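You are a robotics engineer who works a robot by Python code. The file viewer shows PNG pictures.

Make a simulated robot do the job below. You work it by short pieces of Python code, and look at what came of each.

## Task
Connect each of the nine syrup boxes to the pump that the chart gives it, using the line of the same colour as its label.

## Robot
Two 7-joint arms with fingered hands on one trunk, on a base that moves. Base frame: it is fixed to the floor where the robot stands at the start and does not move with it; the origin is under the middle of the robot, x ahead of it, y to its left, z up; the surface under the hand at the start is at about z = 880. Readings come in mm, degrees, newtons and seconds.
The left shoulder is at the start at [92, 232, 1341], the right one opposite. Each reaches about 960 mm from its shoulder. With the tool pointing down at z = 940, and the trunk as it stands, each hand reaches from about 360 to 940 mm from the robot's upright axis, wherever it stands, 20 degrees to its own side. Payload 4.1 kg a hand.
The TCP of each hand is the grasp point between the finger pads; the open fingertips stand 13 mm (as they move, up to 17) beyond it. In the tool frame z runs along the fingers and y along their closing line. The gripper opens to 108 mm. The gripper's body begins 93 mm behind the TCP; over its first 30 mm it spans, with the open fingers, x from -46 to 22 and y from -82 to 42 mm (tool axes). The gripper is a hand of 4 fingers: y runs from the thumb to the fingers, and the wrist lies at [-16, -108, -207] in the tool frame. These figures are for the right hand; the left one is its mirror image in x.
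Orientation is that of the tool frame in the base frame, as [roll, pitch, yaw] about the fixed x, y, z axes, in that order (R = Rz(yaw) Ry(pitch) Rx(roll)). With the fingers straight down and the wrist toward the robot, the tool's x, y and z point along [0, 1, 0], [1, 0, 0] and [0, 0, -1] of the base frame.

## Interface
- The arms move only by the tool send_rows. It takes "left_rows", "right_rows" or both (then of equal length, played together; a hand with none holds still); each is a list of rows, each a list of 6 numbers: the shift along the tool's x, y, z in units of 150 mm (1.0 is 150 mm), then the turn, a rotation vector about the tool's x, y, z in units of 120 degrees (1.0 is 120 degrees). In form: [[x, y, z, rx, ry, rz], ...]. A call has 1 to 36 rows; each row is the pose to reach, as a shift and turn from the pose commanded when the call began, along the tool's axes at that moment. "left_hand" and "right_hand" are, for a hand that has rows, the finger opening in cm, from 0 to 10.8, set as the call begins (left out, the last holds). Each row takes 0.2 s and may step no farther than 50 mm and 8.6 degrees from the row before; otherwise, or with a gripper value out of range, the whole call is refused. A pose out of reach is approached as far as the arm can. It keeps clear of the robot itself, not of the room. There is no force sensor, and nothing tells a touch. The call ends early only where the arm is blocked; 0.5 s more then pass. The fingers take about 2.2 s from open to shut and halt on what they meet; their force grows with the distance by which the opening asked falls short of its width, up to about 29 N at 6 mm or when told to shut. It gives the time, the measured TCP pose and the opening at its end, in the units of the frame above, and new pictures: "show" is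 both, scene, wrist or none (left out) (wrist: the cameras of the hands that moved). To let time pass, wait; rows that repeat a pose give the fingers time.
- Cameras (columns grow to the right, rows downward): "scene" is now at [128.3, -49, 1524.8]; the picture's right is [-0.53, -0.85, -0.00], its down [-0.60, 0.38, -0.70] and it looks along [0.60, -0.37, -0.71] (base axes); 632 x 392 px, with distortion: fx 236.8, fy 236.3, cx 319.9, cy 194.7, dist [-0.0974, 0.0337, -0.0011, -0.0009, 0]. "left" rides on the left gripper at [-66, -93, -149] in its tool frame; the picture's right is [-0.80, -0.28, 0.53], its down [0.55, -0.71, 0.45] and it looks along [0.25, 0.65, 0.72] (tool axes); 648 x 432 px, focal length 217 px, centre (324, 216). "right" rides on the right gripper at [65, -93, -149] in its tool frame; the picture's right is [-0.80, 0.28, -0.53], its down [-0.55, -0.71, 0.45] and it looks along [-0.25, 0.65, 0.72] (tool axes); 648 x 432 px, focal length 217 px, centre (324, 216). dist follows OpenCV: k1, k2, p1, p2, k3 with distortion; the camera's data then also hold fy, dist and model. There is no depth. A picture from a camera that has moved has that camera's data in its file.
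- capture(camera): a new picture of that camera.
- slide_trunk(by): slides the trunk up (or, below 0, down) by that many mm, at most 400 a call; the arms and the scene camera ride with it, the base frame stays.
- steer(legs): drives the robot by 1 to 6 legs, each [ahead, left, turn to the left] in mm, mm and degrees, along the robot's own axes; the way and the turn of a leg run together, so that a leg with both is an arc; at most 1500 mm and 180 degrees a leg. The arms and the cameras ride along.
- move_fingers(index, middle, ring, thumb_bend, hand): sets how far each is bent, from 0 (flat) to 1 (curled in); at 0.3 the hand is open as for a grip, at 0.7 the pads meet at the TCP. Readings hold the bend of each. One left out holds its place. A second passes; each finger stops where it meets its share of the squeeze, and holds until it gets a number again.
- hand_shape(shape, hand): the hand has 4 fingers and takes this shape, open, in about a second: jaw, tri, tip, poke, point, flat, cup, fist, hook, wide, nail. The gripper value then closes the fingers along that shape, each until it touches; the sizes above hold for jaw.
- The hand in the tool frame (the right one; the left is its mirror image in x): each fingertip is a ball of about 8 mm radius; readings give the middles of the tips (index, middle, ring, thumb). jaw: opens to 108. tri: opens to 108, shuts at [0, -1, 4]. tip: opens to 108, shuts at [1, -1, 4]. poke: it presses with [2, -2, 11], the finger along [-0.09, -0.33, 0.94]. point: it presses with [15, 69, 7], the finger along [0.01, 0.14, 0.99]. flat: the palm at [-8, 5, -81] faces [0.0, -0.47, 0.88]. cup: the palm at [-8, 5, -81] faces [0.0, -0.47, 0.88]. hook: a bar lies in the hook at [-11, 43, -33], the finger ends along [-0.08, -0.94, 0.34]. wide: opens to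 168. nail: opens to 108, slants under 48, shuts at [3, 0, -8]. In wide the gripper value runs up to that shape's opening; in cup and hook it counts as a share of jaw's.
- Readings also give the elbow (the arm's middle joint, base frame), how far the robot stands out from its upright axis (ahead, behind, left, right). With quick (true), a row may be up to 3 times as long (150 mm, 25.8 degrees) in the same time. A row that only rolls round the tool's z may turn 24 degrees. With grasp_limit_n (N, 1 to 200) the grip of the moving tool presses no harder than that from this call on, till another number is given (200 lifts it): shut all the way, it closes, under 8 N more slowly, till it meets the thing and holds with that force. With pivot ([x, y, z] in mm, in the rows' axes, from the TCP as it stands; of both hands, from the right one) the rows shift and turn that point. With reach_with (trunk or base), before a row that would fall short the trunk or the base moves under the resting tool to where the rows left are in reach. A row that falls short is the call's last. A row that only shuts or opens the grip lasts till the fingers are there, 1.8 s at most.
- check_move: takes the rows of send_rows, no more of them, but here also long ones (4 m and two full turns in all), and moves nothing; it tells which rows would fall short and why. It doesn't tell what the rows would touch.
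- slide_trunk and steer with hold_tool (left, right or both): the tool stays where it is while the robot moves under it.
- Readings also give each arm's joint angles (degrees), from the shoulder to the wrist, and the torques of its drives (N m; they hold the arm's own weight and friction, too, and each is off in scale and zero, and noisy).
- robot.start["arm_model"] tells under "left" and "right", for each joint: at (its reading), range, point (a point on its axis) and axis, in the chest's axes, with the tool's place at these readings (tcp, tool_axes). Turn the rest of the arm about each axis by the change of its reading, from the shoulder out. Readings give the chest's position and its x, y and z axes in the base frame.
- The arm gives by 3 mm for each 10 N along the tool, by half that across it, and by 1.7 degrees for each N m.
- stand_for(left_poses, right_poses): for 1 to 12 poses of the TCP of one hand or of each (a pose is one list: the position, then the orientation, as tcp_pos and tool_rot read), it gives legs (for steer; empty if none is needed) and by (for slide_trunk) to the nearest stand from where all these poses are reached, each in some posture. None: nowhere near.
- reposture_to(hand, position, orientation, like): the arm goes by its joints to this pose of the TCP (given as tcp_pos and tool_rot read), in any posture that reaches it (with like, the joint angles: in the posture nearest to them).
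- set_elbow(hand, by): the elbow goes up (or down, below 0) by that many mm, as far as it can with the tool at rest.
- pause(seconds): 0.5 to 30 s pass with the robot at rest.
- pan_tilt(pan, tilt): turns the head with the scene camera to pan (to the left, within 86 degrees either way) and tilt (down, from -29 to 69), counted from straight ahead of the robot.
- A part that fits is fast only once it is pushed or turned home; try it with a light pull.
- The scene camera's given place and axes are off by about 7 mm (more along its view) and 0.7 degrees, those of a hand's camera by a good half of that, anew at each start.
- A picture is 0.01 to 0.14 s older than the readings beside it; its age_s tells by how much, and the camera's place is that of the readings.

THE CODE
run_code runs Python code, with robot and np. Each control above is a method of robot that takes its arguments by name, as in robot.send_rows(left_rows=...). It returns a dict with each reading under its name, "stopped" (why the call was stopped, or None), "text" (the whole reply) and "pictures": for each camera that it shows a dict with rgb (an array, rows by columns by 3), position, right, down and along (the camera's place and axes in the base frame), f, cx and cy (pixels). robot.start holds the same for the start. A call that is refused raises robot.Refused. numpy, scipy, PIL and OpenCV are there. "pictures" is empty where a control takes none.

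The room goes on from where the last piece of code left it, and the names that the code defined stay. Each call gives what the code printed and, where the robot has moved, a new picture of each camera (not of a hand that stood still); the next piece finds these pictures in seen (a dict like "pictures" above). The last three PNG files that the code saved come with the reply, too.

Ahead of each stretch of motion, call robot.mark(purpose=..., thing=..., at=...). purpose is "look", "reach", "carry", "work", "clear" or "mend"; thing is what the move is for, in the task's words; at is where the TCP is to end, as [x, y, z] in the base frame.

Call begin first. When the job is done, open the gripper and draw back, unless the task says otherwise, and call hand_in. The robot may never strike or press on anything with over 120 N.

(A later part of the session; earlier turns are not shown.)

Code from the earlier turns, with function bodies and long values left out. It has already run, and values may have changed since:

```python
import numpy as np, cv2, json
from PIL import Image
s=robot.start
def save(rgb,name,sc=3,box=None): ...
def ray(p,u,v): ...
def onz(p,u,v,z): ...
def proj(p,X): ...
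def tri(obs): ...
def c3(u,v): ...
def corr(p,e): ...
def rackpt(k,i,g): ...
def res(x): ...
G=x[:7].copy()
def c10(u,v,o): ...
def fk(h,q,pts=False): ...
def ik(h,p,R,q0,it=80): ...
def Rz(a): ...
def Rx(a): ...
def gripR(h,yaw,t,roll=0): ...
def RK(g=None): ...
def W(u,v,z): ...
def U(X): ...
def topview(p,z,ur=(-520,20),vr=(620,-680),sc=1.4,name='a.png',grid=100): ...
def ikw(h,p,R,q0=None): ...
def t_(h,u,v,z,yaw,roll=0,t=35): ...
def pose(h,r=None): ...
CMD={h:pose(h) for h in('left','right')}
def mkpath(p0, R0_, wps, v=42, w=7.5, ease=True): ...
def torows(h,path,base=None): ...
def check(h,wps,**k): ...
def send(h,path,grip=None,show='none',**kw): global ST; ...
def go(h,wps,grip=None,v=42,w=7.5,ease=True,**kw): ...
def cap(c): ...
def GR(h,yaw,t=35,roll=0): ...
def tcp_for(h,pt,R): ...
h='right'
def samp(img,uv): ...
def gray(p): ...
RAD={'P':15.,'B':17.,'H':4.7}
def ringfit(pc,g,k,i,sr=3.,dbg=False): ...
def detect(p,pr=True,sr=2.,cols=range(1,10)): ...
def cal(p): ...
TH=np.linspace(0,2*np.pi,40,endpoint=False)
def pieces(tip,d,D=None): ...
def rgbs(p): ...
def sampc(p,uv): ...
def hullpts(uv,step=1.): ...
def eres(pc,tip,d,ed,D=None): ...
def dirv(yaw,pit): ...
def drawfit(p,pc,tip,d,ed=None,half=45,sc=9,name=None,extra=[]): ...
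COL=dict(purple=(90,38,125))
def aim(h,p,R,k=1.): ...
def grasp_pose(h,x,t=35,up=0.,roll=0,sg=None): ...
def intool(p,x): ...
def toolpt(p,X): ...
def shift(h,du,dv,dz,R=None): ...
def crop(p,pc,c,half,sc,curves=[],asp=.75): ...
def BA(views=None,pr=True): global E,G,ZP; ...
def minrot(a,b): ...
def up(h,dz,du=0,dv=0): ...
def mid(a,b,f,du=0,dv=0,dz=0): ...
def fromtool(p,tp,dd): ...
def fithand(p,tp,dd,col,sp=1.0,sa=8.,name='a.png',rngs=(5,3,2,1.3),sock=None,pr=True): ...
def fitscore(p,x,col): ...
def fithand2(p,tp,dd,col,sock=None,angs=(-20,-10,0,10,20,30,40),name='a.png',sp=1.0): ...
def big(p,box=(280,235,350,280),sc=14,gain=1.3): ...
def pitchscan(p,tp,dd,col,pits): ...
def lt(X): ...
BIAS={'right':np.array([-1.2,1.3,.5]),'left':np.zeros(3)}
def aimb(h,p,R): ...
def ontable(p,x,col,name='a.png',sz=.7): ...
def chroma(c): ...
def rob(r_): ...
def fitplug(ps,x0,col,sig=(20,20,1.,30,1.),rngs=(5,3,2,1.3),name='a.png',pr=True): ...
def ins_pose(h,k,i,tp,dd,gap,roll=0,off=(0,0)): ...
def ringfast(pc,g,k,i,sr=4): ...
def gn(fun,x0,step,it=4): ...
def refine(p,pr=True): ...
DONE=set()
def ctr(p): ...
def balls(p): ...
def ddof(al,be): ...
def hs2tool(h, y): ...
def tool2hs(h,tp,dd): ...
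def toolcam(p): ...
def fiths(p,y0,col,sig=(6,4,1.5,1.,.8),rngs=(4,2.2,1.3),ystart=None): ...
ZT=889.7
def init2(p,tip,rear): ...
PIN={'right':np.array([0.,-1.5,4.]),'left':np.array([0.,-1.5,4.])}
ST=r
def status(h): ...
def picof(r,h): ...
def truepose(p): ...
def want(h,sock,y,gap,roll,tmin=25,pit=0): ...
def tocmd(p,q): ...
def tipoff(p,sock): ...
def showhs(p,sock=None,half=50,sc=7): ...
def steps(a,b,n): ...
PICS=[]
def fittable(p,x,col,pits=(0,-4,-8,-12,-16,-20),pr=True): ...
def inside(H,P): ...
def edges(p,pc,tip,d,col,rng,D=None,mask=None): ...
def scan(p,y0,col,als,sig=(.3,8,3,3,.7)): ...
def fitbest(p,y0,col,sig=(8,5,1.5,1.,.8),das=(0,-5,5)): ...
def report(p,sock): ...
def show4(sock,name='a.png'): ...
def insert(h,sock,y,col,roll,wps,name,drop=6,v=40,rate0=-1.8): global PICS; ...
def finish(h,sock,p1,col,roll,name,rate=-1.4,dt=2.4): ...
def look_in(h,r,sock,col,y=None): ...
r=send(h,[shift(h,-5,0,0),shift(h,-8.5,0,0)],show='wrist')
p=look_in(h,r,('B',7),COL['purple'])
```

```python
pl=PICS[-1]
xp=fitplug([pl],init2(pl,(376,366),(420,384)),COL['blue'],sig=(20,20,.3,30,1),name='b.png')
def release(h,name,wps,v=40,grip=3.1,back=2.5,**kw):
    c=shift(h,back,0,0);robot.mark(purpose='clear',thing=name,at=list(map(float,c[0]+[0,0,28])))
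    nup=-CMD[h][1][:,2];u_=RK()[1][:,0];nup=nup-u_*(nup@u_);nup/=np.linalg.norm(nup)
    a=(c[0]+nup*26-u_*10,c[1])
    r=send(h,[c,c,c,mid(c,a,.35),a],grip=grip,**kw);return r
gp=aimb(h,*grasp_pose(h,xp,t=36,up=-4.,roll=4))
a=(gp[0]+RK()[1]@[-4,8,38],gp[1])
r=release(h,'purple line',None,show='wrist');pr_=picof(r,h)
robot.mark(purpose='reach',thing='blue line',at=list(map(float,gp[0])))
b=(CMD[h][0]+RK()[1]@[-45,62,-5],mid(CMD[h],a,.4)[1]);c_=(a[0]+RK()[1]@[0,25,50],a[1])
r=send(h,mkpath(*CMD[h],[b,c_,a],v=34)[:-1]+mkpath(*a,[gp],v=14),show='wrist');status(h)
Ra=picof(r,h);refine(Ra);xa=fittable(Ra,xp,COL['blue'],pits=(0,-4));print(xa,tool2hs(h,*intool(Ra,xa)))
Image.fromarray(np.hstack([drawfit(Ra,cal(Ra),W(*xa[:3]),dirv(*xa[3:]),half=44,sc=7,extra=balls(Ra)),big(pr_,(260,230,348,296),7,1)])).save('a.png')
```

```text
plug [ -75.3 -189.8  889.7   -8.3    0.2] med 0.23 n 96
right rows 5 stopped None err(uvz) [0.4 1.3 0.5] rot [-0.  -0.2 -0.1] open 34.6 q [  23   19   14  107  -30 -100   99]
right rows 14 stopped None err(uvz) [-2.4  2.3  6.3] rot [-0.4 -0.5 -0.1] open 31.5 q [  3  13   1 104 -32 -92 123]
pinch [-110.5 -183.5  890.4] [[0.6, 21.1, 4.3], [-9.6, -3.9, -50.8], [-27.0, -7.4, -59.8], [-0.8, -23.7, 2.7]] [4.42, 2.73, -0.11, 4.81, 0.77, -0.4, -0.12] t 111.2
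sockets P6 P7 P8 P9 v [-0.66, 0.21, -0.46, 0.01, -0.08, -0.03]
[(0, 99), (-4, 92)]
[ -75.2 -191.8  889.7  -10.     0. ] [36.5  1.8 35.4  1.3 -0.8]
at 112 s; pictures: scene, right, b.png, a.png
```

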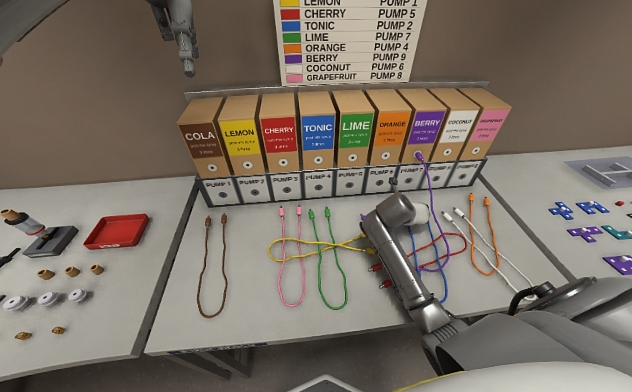

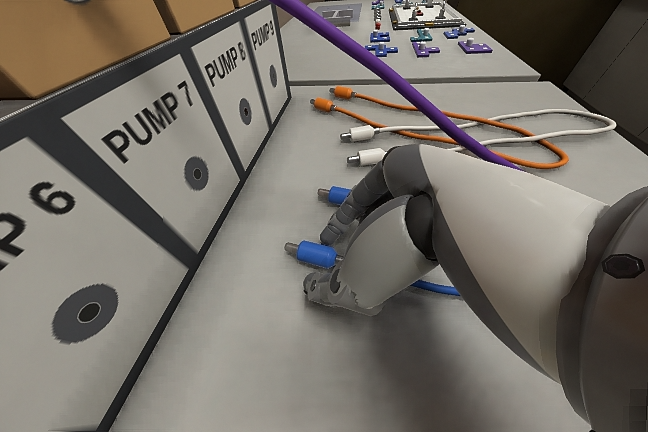

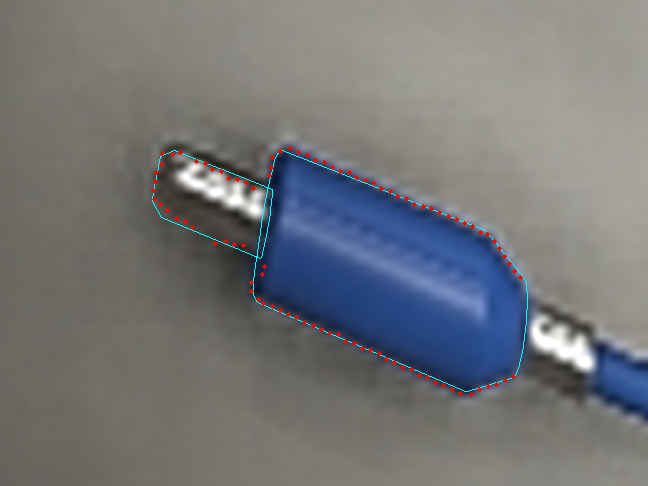

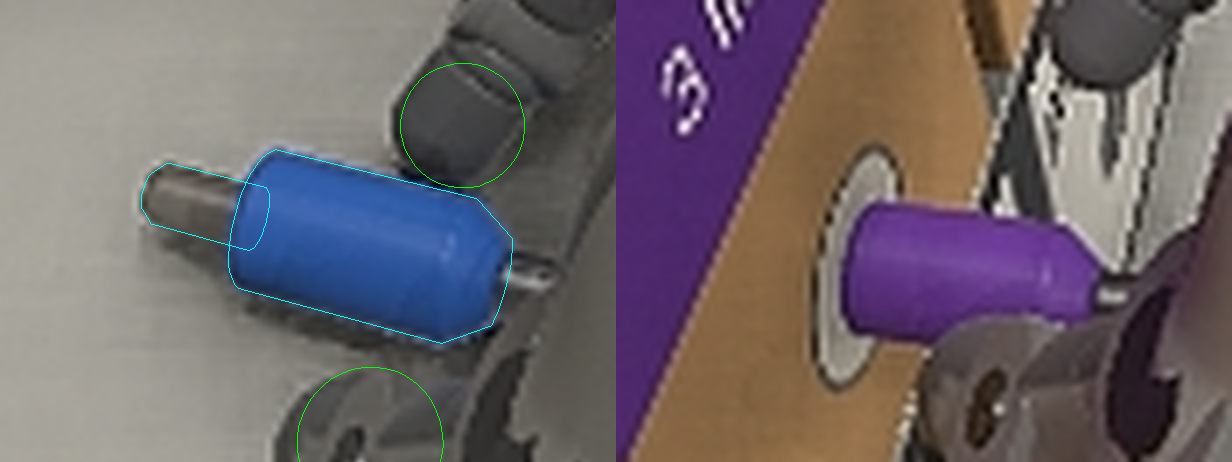

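```python
def close(h,col,xa,dz=-1.,du=0,dv=0,pits=(0,-4,-8),n=4,**kw):
    q=shift(h,du,dv,dz);r=send(h,[q]*n,grip=0,show='wrist',**kw);status(h)
    p=picof(r,h);refine(p);y0=tool2hs(h,*intool(p,xa));m=p['tips'][[0,3]].mean(0)
    y0[3]=m[1];y0[1]=-3
    y=fitbest(p,y0,col,sig=(2.5,6,3,1.5,.6),das=(0,));x=fromtool(p,*hs2tool(h,y))
    x=fittable(p,x,col,pits=pits);print('table fit',x,tool2hs(h,*intool(p,x)));print('free fit',y,p['alts'])
    Image.fromarray(showhs(p,half=40,sc=8)).save('a.png');return p,y
Rb,y=close(h,COL['blue'],xa,dv=-1)
```

```text
right rows 4 stopped None err(uvz) [-0.7  0.2  5.7] rot [-0.5 -0.5 -0.3] open 14.2 q [  3  13   2 104 -32 -91 123]
pinch [-108.9 -186.5  888.8] [[1.0, 13.5, 4.1], [-9.0, -3.8, -52.3], [-27.0, -7.4, -59.8], [0.3, -15.6, 2.8]] [4.25, 2.27, -1.23, 4.36, 1.35, -0.33, -0.28] t 114.9
sockets P6 P7 P8 P9 v [0.78, -0.86, -1.48, 0.08, 0.08, 0.15]
[(0, 89), (-4, 75), (-8, 47)]
table fit [ -73.2 -192.6  889.7   -8.3   -0. ] [36.7 -0.4 37.2 -0.8 -0.8]
free fit [38.1 -0.5 37.7  0.  -1.6] [(73, np.float64(38.1))]
at 115 s; pictures: scene, right, a.png
```

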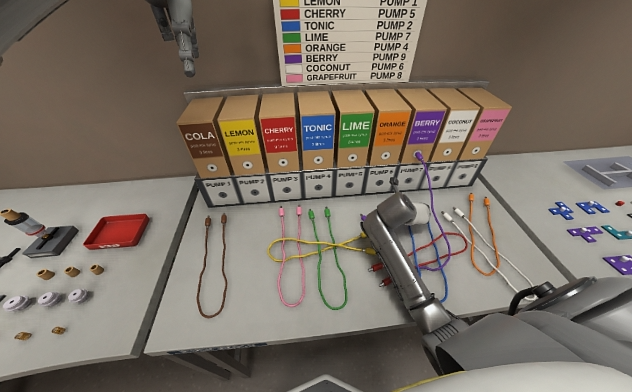

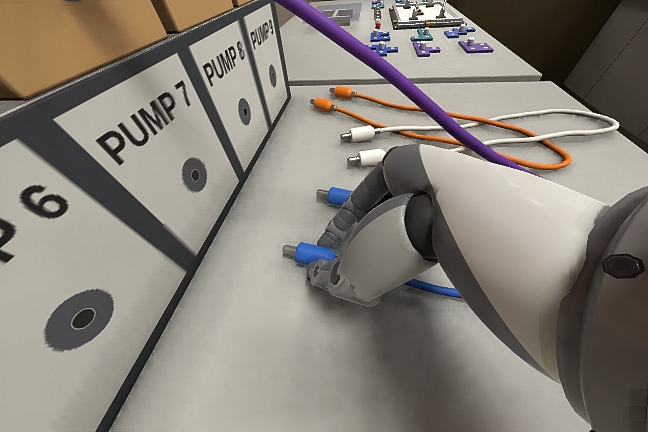

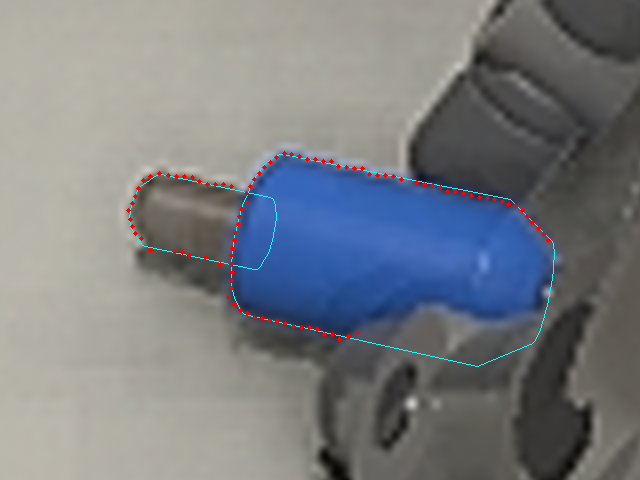

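```python
y=np.array([37,-.4,37.3,-.6,-.9])
def wp(h,u,v,z,yaw=0,t=36,roll=0):
    R=GR(h,yaw,t,roll);return (W(u,v,z)-R@PIN[h],R)
for roll in(15,30,45):
    pre=aimb(h,*want(h,('P',2),y-[4,0,0,0,0],16,roll))
    wps=[up(h,35,-3,3),wp(h,-150,-90,1040,20,42,10),wp(h,-150,200,1080,35,45,20),wp(h,-85,325,1000,12,38,roll),pre]
    check(h,wps,v=45)
    c=robot.check_move(right_rows=torows(h,[pre,want(h,('P',2),y-[6,0,0,0,0],-22,roll)]));print(c['text'])
```

```text
19 every row is in reach
right fingertips at the last pose, as now bent (base frame): [[717.0, -35.0, 940.0], [673.0, -21.0, 992.0], [655.0, -13.0, 989.0], [721.0, -10.0, 947.0]]
every row is in reach
right fingertips at the last pose, as now bent (base frame): [[753.0, -44.0, 941.0], [711.0, -31.0, 995.0], [693.0, -24.0, 993.0], [757.0, -19.0, 949.0]]
19 every row is in reach
right fingertips at the last pose, as now bent (base frame): [[717.0, -34.0, 936.0], [670.0, -34.0, 987.0], [652.0, -25.0, 985.0], [721.0, -11.0, 950.0]]
every row is in reach
right fingertips at the last pose, as now bent (base frame): [[753.0, -44.0, 938.0], [708.0, -44.0, 990.0], [690.0, -36.0, 989.0], [757.0, -21.0, 952.0]]
19 every row is in reach
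right fingertips at the last pose, as now bent (base frame): [[718.0, -33.0, 933.0], [667.0, -44.0, 979.0], [649.0, -36.0, 978.0], [720.0, -14.0, 952.0]]
every row is in reach
right fingertips at the last pose, as now bent (base frame): [[754.0, -42.0, 935.0], [705.0, -55.0, 982.0], [687.0, -47.0, 982.0], [756.0, -23.0, 954.0]]
at 119 s; pictures: scene
```

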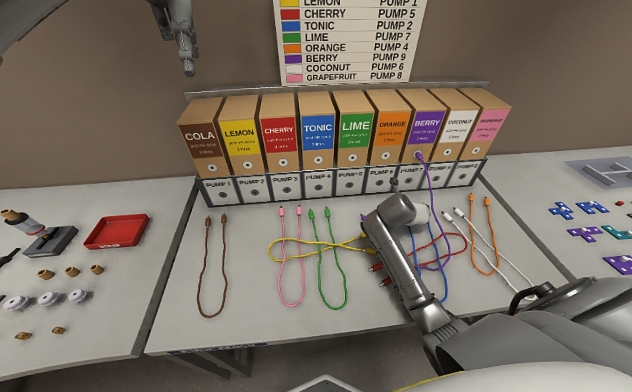

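```python
def finish(h,sock,p1,col,roll,name,rate=-1.,dt=2.4,depth=21):
    y2=p1['y'];yq=y2+[rate*dt,0,0,0,0];q=tocmd(p1,want(h,sock,yq,6,roll))
    r=send(h,mkpath(*CMD[h],[q],v=6,w=4,ease=False),show='wrist');p2=picof(r,h);refine(p2)
    y3=fitbest(p2,yq,col,sig=(4,3,2,1,1),das=(-3,3));PICS.append(p2);report(p2,sock)
    rate=np.clip(.6*rate+.4*(y3[0]-y2[0])/(p2['t']-p1['t']),-3,0.5);print('rate',rate)
    if p2['score']<30 or np.abs(tipoff(p2,sock)[0][1:]).max()>5: return False
    yq=y3+[rate*1.6,0,0,0,0];f=lambda g:tocmd(p2,want(h,sock,yq,g,roll))
    robot.mark(purpose='work',thing=name,at=list(map(float,f(-14.5)[0])))
    r=send(h,[f(3.5),f(1),f(-2),f(-6),f(-10)],show='wrist');DONE.add(sock);p3=look_in(h,r,sock,col,yq)
    off,ang=tipoff(p3,sock)
    if off[0]<5 or p3['score']<25: DONE.discard(sock);return False
    r=send(h,steps(CMD[h],shift(h,14.5-off[0]+6.5,0,0),3),show='wrist');p4=look_in(h,r,sock,col)
    if tipoff(p4,sock)[0][0]<13: return False
    return pull(h,sock,col)
def pull(h,sock,col):
    e=((pose(h)[0]-CMD[h][0])@RK()[1])[0]-BIAS[h][0]
    b=min(e,-2)-2.5
    r=send(h,[shift(h,b*.6,0,0),shift(h,b,0,0)],show='wrist');p=look_in(h,r,sock,col);return tipoff(p,sock)[0][0]>13
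def insert(h,sock,y,col,roll,wps,name,drop=4,v=45,rate0=-1.,lift=None):
    global PICS
    PICS=[];yq=y-[drop,0,0,0,0];pre=aimb(h,*want(h,sock,yq,16,roll))
    robot.mark(purpose='carry',thing=name,at=list(map(float,pre[0])))
    if lift is not None:
        r=go(h,[lift],v=20,ease=False,show='wrist');p0=picof(r,h);y=fitbest(p0,y,col,sig=(3,4,2,1.5,1.5),das=(0,));PICS.append(p0);report(p0,sock)
        if p0['score']<30 or y[4]<-2.6: return False
        yq=y-[drop,0,0,0,0];pre=aimb(h,*want(h,sock,yq,16,roll))
    r=go(h,wps(pre)+[pre],v=v,show='wrist');p1=picof(r,h);refine(p1)
    y2=fitbest(p1,yq,col,sig=(7,6,3,1.5,1.2));PICS.append(p1);report(p1,sock)
    if r['stopped'] or p1['score']<35: return False
    return finish(h,sock,p1,col,roll,name,rate0)
ok=insert(h,('P',2),y,COL['blue'],25,lambda pre:[wp(h,-150,-90,1040,20,42,10),wp(h,-150,200,1080,35,45,20),wp(h,-85,325,1000,12,38,25)],'blue line to PUMP 2',lift=up(h,38,-3,5))
print(ok);show4(('P',2))
```

```text
right rows 2 stopped None err(uvz) [-0.9  0.9  3.8] rot [ 0.1 -0.1 -0.1] open 12.6 q [  5  13   2 109 -31 -96 118]
t 120.1 y [37.6 -2.1 36.6 -0.7 -1.9] score [(97, np.float64(37.6))] tip off [ -75.9 -521.3  -19.4] [-6.2 -1.3]
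right rows 18 stopped None err(uvz) [0.6 1.8 0.2] rot [-0.1 -0.1  0.1] open 10.5 q [  45   -2  -40   73   -2 -108  169]
sockets P1 P2 P3 P4 B2 v [0.15, -0.25, -1.22, 0.02, -0.04, -0.07]
t 125.4 y [39.1 -4.4 38.2 -2.1 -2.1] score [(37, np.float64(37.8)), (33, np.float64(40.1)), (75, np.float64(39.1))] tip off [-13.5   5.5  -2.2] [ 4.6 -3.9]
right rows 2 stopped None err(uvz) [-0.4  0.2  0.6] rot [-0.3 -0.1  0.2] open 11.6 q [  46   -2  -40   70   -4 -108  172]
sockets P1 P2 P3 P4 B2 v [0.37, 0.4, -1.41, 0.02, 0.0, -0.11]
t 127.1 y [37.7 -3.7 37.9 -2.9 -3.1] score [(90, np.float64(37.7)), (90, np.float64(38.2))] tip off [-7.8 -0.  -1. ] [-0.1 -1.2]
rate -0.9479749682579239
right rows 5 stopped None err(uvz) [-1.9  1.6  1. ] rot [-0.2 -0.1 -0. ] open 11.5 q [  48   -1  -40   68   -1 -105  172]
t 129.0 y [42.4  0.3 36.8 -2.3 -2.3] score [(67, np.float64(42.4))] tip off [ 7.2 -0.6 -4.4] [-1.1 -7.3]
   torq [17.21, 0.24, 2.52, 7.69, -1.3, 0.8, 0.13]
right rows 3 stopped None err(uvz) [-6.7  2.   3.1] rot [-0.3  0.1 -0. ] open 9.5 q [  49   -1  -39   65    0 -104  172]
t 130.7 y [41.  -1.4 33.3 -2.2 -2. ] score [(50, np.float64(41.0))] tip off [13.8  0.  -0.6] [-0.2 -5.5]
   torq [21.81, 5.99, 4.49, 6.27, -3.39, 2.77, 0.67]
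right rows 2 stopped None err(uvz) [-0.   2.6  2.3] rot [-0.2 -0.2 -0.1] open 9.5 q [  48   -1  -39   67   -1 -104  172]
t 132.1 y [35.6 -3.8 34.8 -2.8 -2.2] score [(61, np.float64(35.6))] tip off [13.5 -0.3  1.8] [-0.4  0.7]
   torq [15.94, 1.47, 2.11, 6.54, -1.34, -0.14, 0.19]
True
at 133 s; pictures: scene, right, a.png
```

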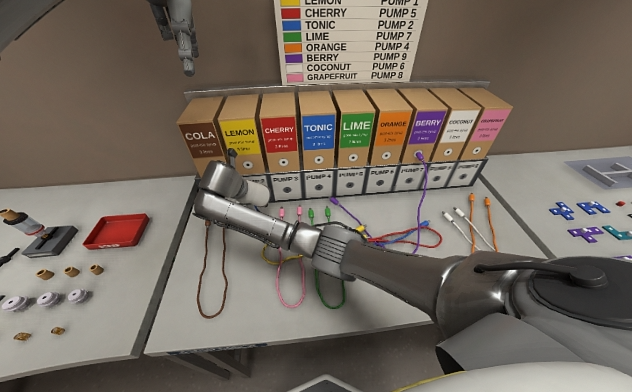

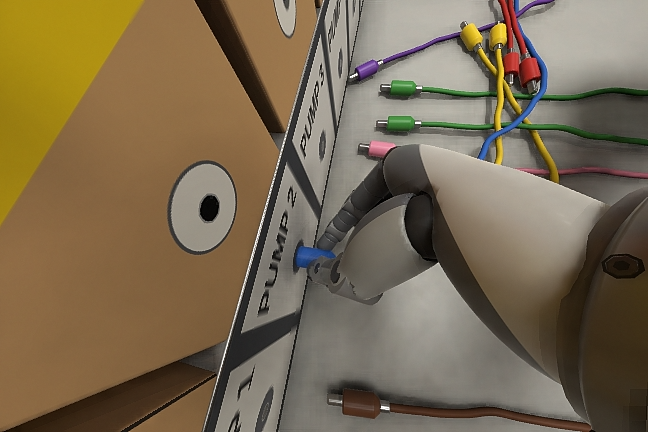

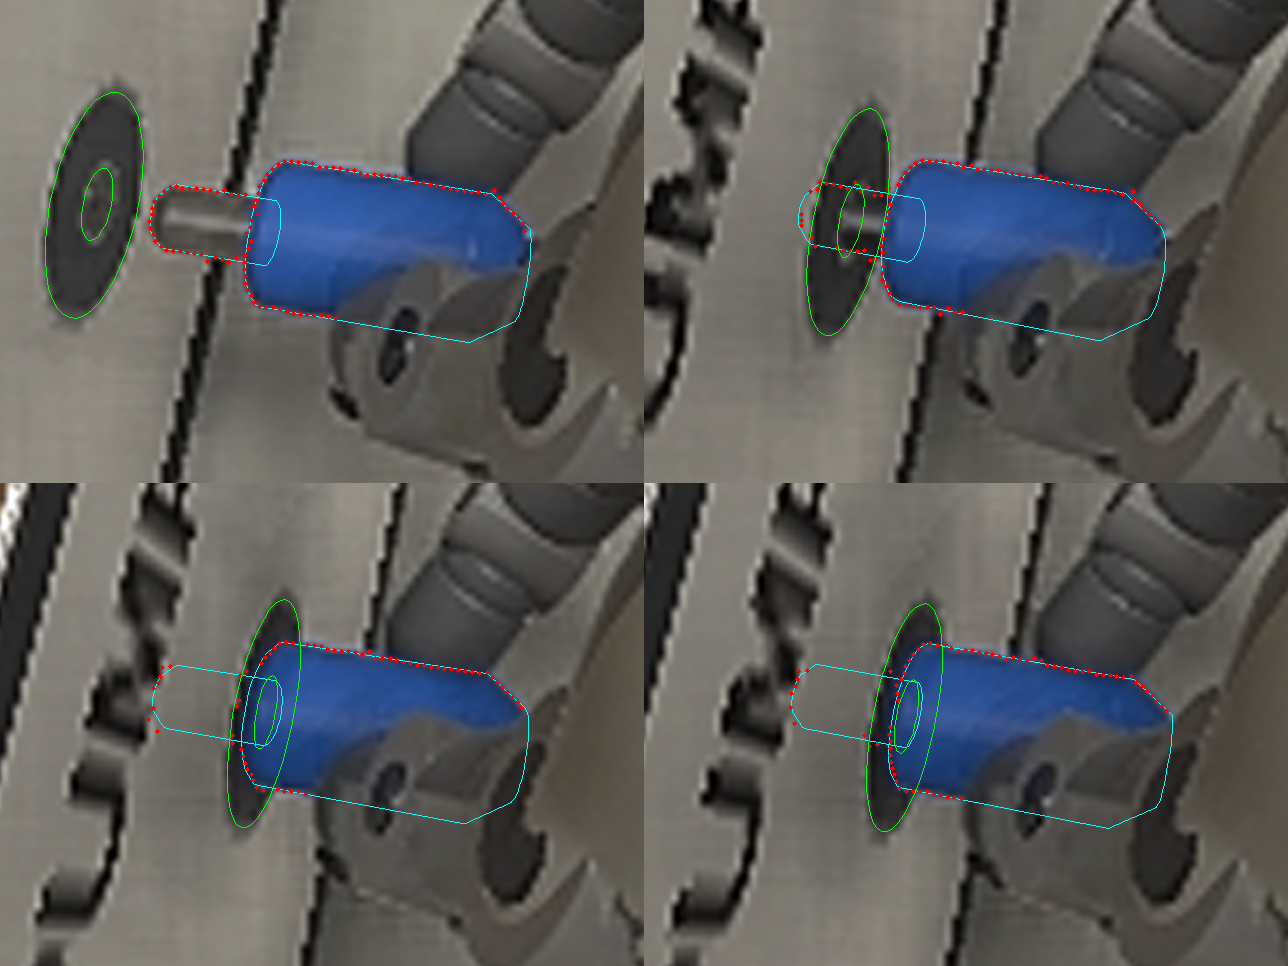

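```python
def depthfit(p,sock,col,d0=13.,pr=True):
    pc=cal(p);c=U(rackpt(*sock,G));out=[]
    def tipd(z): d=dirv(z[3],z[4]);return W(*(c+[0,z[1],z[2]]))+d*z[0],d
    for ds in([d0] if np.isscalar(d0) else d0):
        z=np.array([ds,0,0,0,0.]);sg=np.array([20,.6,.6,2.5,2.5]);z0=z.copy()
        for rng in(4,2.2,1.3):
            ed=edges(p,pc,*tipd(z),col,rng);ed[1]=(ed[1][0][:0],ed[1][1][:0]);n=len(ed[0][0]);m=np.arange(n+5)<n;sc=max(.45,.3*rng)
            z,C,rr=gn(lambda z:(np.r_[eres(pc,*tipd(z),ed)/sc,(z-z0)/sg],m),z,.02,3)
        out.append((np.exp(-.5*(rr[:n]*sc/.35)**2).sum()-.5*(rr[n:]**2).sum(),z,ed,np.sqrt(C[0,0])))
    s_,z,ed,sd=max(out,key=lambda a:a[0]);p['dz']=(z,tipd(z),ed);p['dscore']=s_
    if pr:print('   depth',sock,z,'sd',round(sd,2),'score',round(s_))
    return z[0]
def showd(p,sock,half=36,sc=7):
    z,(t,d),ed=p['dz'];Rr=RK()[1];c=rackpt(*sock,G);C=np.outer(np.cos(TH),Rr[:,1])+np.outer(np.sin(TH),Rr[:,2])
    return drawfit(p,cal(p),t,d,ed,half=half,sc=sc,extra=[c+C*RAD[sock[0]]])
for p in PICS[-3:]: depthfit(p,('P',2),COL['blue'],(7,13))
depthfit(pl,('B',7),COL['purple']);refine(pr_);depthfit(pr_,('B',7),COL['purple'])
Image.fromarray(np.hstack([showd(PICS[-1],('P',2),sc=9),big(PICS[-1],(276,230,348,284),9,1.5)])).save('a.png')
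```

```text
depth ('P', 2) [ 7.2 -0.1  0.1 -0.5 -2. ] sd 0.32 score 59
   depth ('P', 2) [13.9  0.  -0.  -0.2  0.5] sd 0.26 score 52
   depth ('P', 2) [13.9 -0.2 -0.   0.3  0.7] sd 0.27 score 56
   depth ('B', 7) [14.4  0.3 -0.3 -0.5 -0.7] sd 0.31 score 67
sockets P7 B8 v [-0.52, -0.32, 0.33, 0.05, -0.06, 0.02]
   depth ('B', 7) [14.  -0.3  0.1 -0.5 -0.2] sd 0.26 score 61
at 133 s; pictures: a.png
```

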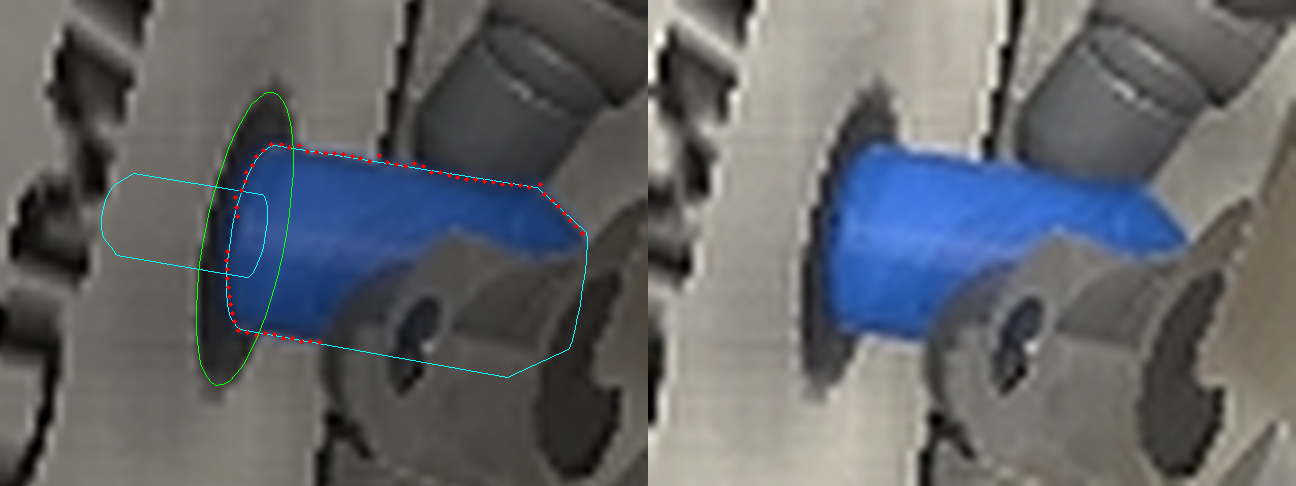

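```python
p_in=PICS[-1]
r=release(h,'blue line',None,show='wrist');pr_=picof(r,h);refine(pr_);depthfit(pr_,('P',2),COL['blue'])
park=wp(h,-215,-400,1075,0,36,0)
robot.mark(purpose='clear',thing='blue line',at=list(map(float,park[0])))
r=go(h,[wp(h,-130,270,1050,10,36,15),wp(h,-230,-100,1110,10,36,0),park],v=48,show='both')
Rp=picof(r,h);refine(Rp);Sx=r['pictures']['scene'];Sx['cam']='scene';refine(Sx)
topview(cal(Sx),ZT,name='a.png');
save(Sx['rgb'],'b.png',5,(190,140,530,330))
```

```text
right rows 5 stopped None err(uvz) [1.  0.8 0.8] rot [-0.1 -0.3 -0.2] open 33.7 q [  47    0  -38   72   -2 -109  170]
sockets P1 P3 P4 B2 B3 v [1.37, -0.82, -0.74, 0.06, -0.08, -0.05]
   depth ('P', 2) [13.6 -0.3 -0.1  0.2  1.4] sd 0.29 score 51
right rows 20 stopped None err(uvz) [124.7 696.9 -55.5] rot [19.5  1.   3.7] open 33.7 q [  37  -11  -26   87  -30 -116  142]
sockets P1 P3 P4 P5 B2 B3 B4 v [0.9, 0.52, -0.88, -0.06, -0.03, -0.04]
sockets P3 P4 P5 P6 P7 P8 B2 B3 B4 B5 B6 B8 B9 v [-0.23, 0.02, -0.44, 0.02, 0.01, -0.01]
at 137 s; pictures: scene, right, a.png, b.png
```

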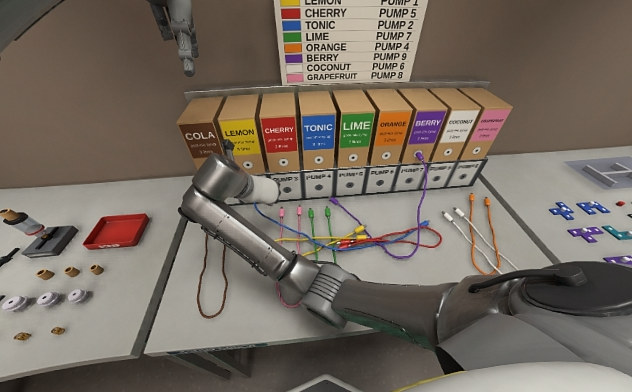

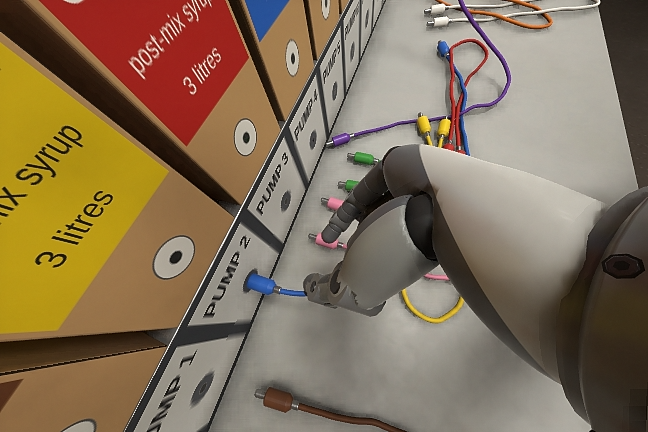

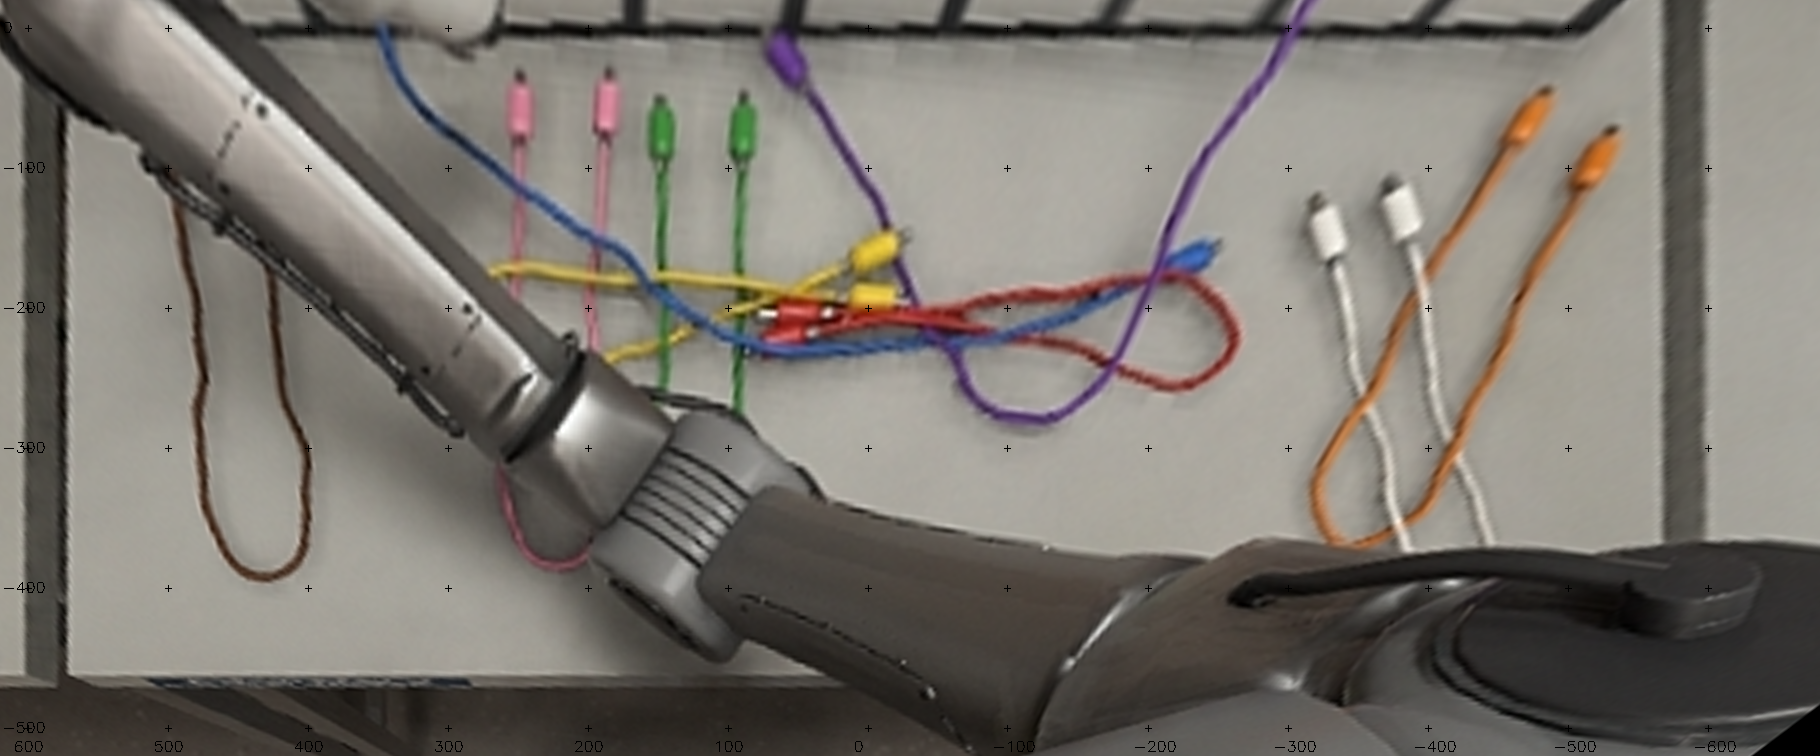

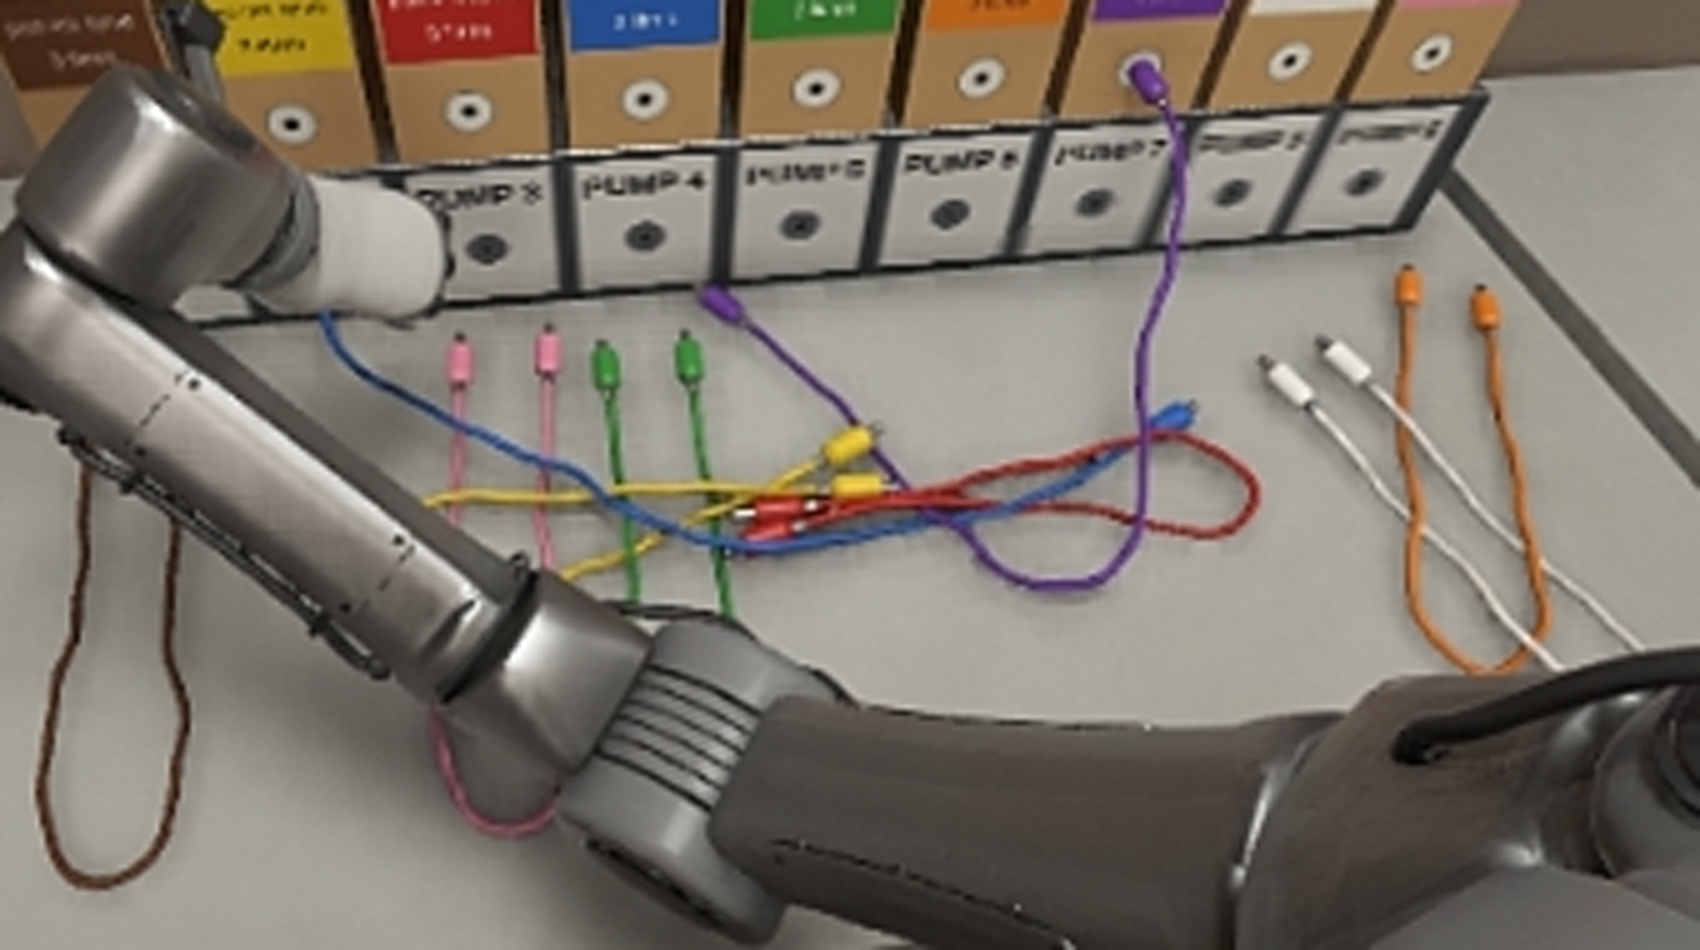

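```python
print(r['text'][:900])
im1=topview(cal(PICS[0+1]),ZT+3,ur=(-300,-110),vr=(180,-120),sc=4,name=None,grid=50)
im2=topview(cal(Rp),ZT+3,ur=(-320,-110),vr=(20,-300),sc=3.75,name=None,grid=50)
Image.fromarray(np.vstack([im1[:,:1200],im2[:,:1200]])).save('a.png')
for dz in (0,80):
    CH=np.array(s['chest position'])+[0,0,dz]
    for yaw in(-40,-55,-70): print(dz,yaw,t_('right',-165,-225,891,yaw,0,36),'| left',t_('left',-165,-225,891,yaw-20,0,36))
CH=np.array(s['chest position'])
```

```text
time_s: 136.1
left_tcp_pos: [650.8, 12.2, 1398.7]
left_tool_rot: [-179.9, 0.0, 90.0]
left_opening: 100.6
left_shape: tip
left_bend: [0.31, 0.93, 0.95, 0.31]
left_fingertips: [[-1.6, 60.7, 2.7], [10.5, -4.3, -50.2], [26.3, -6.9, -60.2], [6.6, -61.4, 2.2]]
left_joint angles: [94.6, 33.9, -45.7, 99.9, 65.0, -111.4, 74.1]
left_joint torques: [30.97, 6.19, 8.96, 0.6, -1.95, 0.35, -0.34]
left_elbow: [462.5, 303.2, 1417.9]
right_tcp_pos: [670.0, -50.6, 1022.7]
right_tool_rot: [-156.4, -33.3, -25.1]
right_opening: 33.7
right_shape: tip
right_bend: [0.58, 0.93, 0.95, 0.58]
right_fingertips: [[0.3, 24.3, 3.8], [-9.4, -4.2, -51.0], [-27.4, -7.1, -59.8], [-2.0, -23.3, 2.4]]
right_joint angles: [37.0, -11.4, -25.6, 86.9, -30.0, -115.9, 142.4]
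right_joint torques: [13.96, -2.41, -0.52, 8.03, -0.8, 0.19, 0.08]
right_elbow: [304.9, -122.2, 1029.9]
right hand out of reach, approached as far as the arm ca
0 -40 [ 20 -13  38  92 -69 -86 123] e0 m10 | left [ 52 -21 -82  33  -5 -63 134] e351 m2
0 -55 [ 31 -14  50  83 -79 -90 134] e0 m9 | left [ 56 -21 -85  34   3 -49 124] e283 m2
0 -70 [ 41 -12  64  74 -87 -94 146] e0 m11 | left [ 61 -21 -87  33  16 -35 109] e239 m2
80 -40 [ 16 -11  36  81 -67 -81 135] e0 m12 | left [ 46 -21 -93  20  -5 -54 141] e414 m2
80 -55 [ 27 -12  49  72 -76 -86 145] e0 m11 | left [ 50 -21 -97  19   2 -38 132] e358 m2
80 -70 [ 37  -9  62  61 -82 -91 157] e0 m14 | left [  57  -21 -110   18   23  -22  122] e326 m2
at 137 s; pictures: a.png
```

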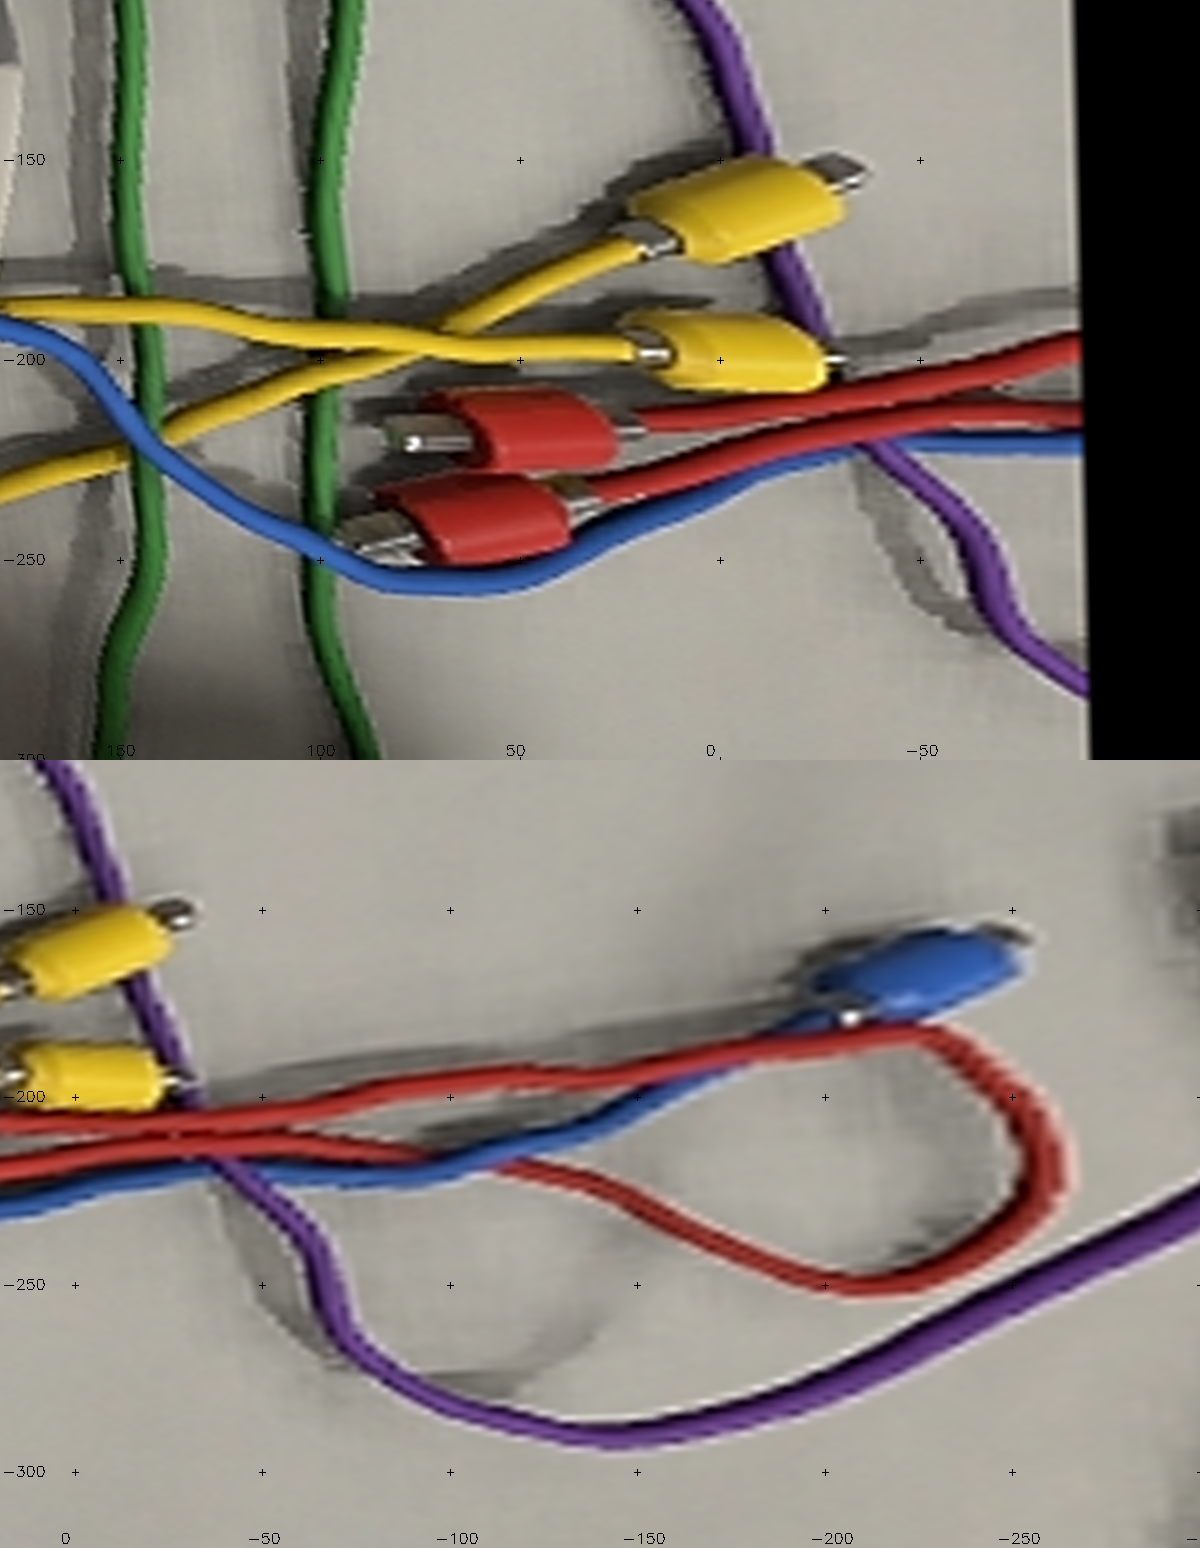

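```python
print(r['text'][860:1700])
c=robot.check_move(right_rows=[[0,0,0,0,0,0]]);print(c['text'])
t,R=pose('right');print((t+np.array(ST['right_fingertips'])@R.T).round())
xp=fitplug([PICS[1]],np.array([-1,68,ZT,33,0.]),COL['purple'],sig=(20,20,.3,30,1),rngs=(8,5,3,2,1.3),name=None)
x2=fitplug([Rp],xp,COL['purple'],sig=(20,20,.3,30,1),name=None)
xp=fitplug([PICS[1],PICS[-1],Rp],xp,COL['purple'],sig=(20,20,1,30,3),name='a.png')
```

```text
f reach, approached as far as the arm can: row 3 (row 3: the arm would meet the robot's body; short by 16.0 mm and 2.0 degrees)
right joints allow a turn about the tool's z of: [0.0, -360.0]
trunk travel left (down, up): [-825.0, 115.0]
robot x, y, heading: [-1.8, 0.6, -0.2]
stands out: [721.0, 289.0, 373.0, 317.0]
chest position: [4.5, 1.2, 1318.7]
chest axes: [[1.0, 0.0, -0.004], [0.0, 1.0, -0.0009], [0.004, 0.0009, 1.0]]
head pan, tilt: [-21.9, 45.0]
every row is in reach
right fingertips at the last pose, as now bent (base frame): [[668.0, -74.0, 1012.0], [632.0, -53.0, 1059.0], [613.0, -45.0, 1057.0], [675.0, -29.0, 1028.0]]
[[ 668.  -73. 1012.]
 [ 632.  -51. 1058.]
 [ 613.  -43. 1056.]
 [ 674.  -28. 1028.]]
plug [ -1.3  68.3 889.7  35.2  -0. ] med 0.1 n 72
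plug [ -2.   74.7 889.7  37.4   0.1] med 0.12 n 55
plug [ -1.1  75.6 890.5  34.5  -2.3] med 0.15 n 159
at 139 s; pictures: scene, a.png
```

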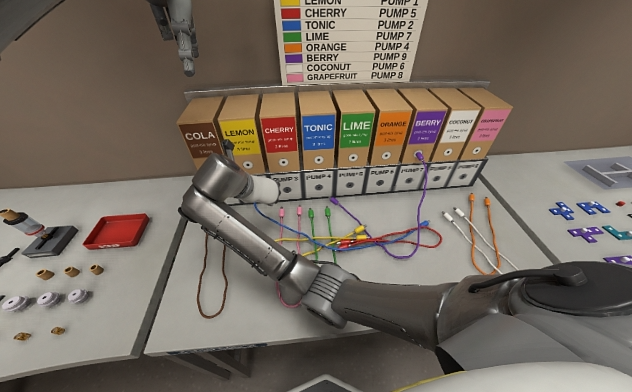

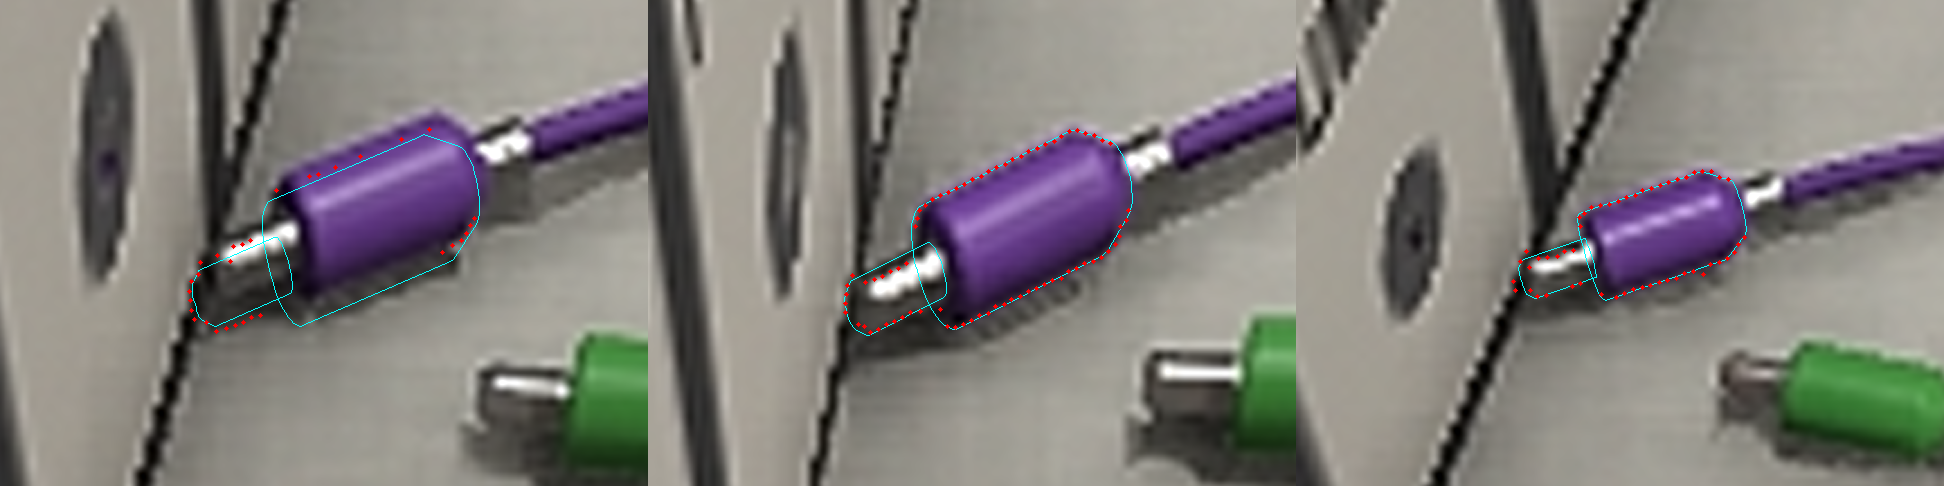

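```python
def resetcmd(h): p,R=pose(h);CMD[h]=(p-RK()[1]@BIAS[h],R)
resetcmd('right')
def send(h,path,grip=None,show='none',**kw):
    global ST
    a={h+'_rows':torows(h,path)}
    if grip is not None:a[h+'_hand']=grip
    r=robot.send_rows(**a,show=show,**kw);ST=r
    CMD[h]=path[-1];p,R=pose(h)
    print(h[0],len(path),'rows err',(p-path[-1][0])@RK()[1],'open',r[h+'_opening'],'q',np.round(r[h+'_joint angles']).astype(int))
    if r['stopped'] or 'out of reach' in r['text'] or np.linalg.norm(p-path[-1][0])>15:
        print('SHORT',r['stopped'],[l for l in r['text'].split('\n') if 'reach' in l or 'block' in l]);r['stopped']=r['stopped'] or 'short';resetcmd(h)
    return r
def chk(h,path):
    if len(path)>36: path=[path[i] for i in np.linspace(0,len(path)-1,36).astype(int)]
    t=robot.check_move(**{h+'_rows':torows(h,path)})['text'];t=' | '.join(l for l in t.split('\n') if 'fingertips' not in l);print(len(path),t[:700]);return t.startswith('every row is in reach')
def hover(gp,d=42): return (gp[0]-gp[1][:,2]*d,gp[1])
SG=35.
xp=x2.copy();xp[3]=36
gp=aimb(h,*grasp_pose(h,xp,t=36,up=-4.,roll=4));hv=hover(gp)
path=mkpath(*CMD[h],[wp(h,-95,190,1025,25,38,10),(hv[0]+[0,0,40]+RK()[1]@[-8,10,0],hv[1]),hv],v=40)
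chk(h,path)
yq=np.array([36,-2,36,-2,-1.]);pre=want(h,('P',9),yq,16,0)
cw=[(gp[0]+RK()[1]@[-12,-8,40],gp[1]),wp(h,-80,-70,1050,20,45),wp(h,-100,-224,1140,10,52),wp(h,-260,-420,1130,0,52),wp(h,-320,-450,975,0,42),wp(h,-150,-452,965,0,36),pre]
chk(h,[hv]+mkpath(*gp,cw,v=46))
```

```text
11 every row is in reach
27 every row is in reach
at 141 s; pictures: scene
```

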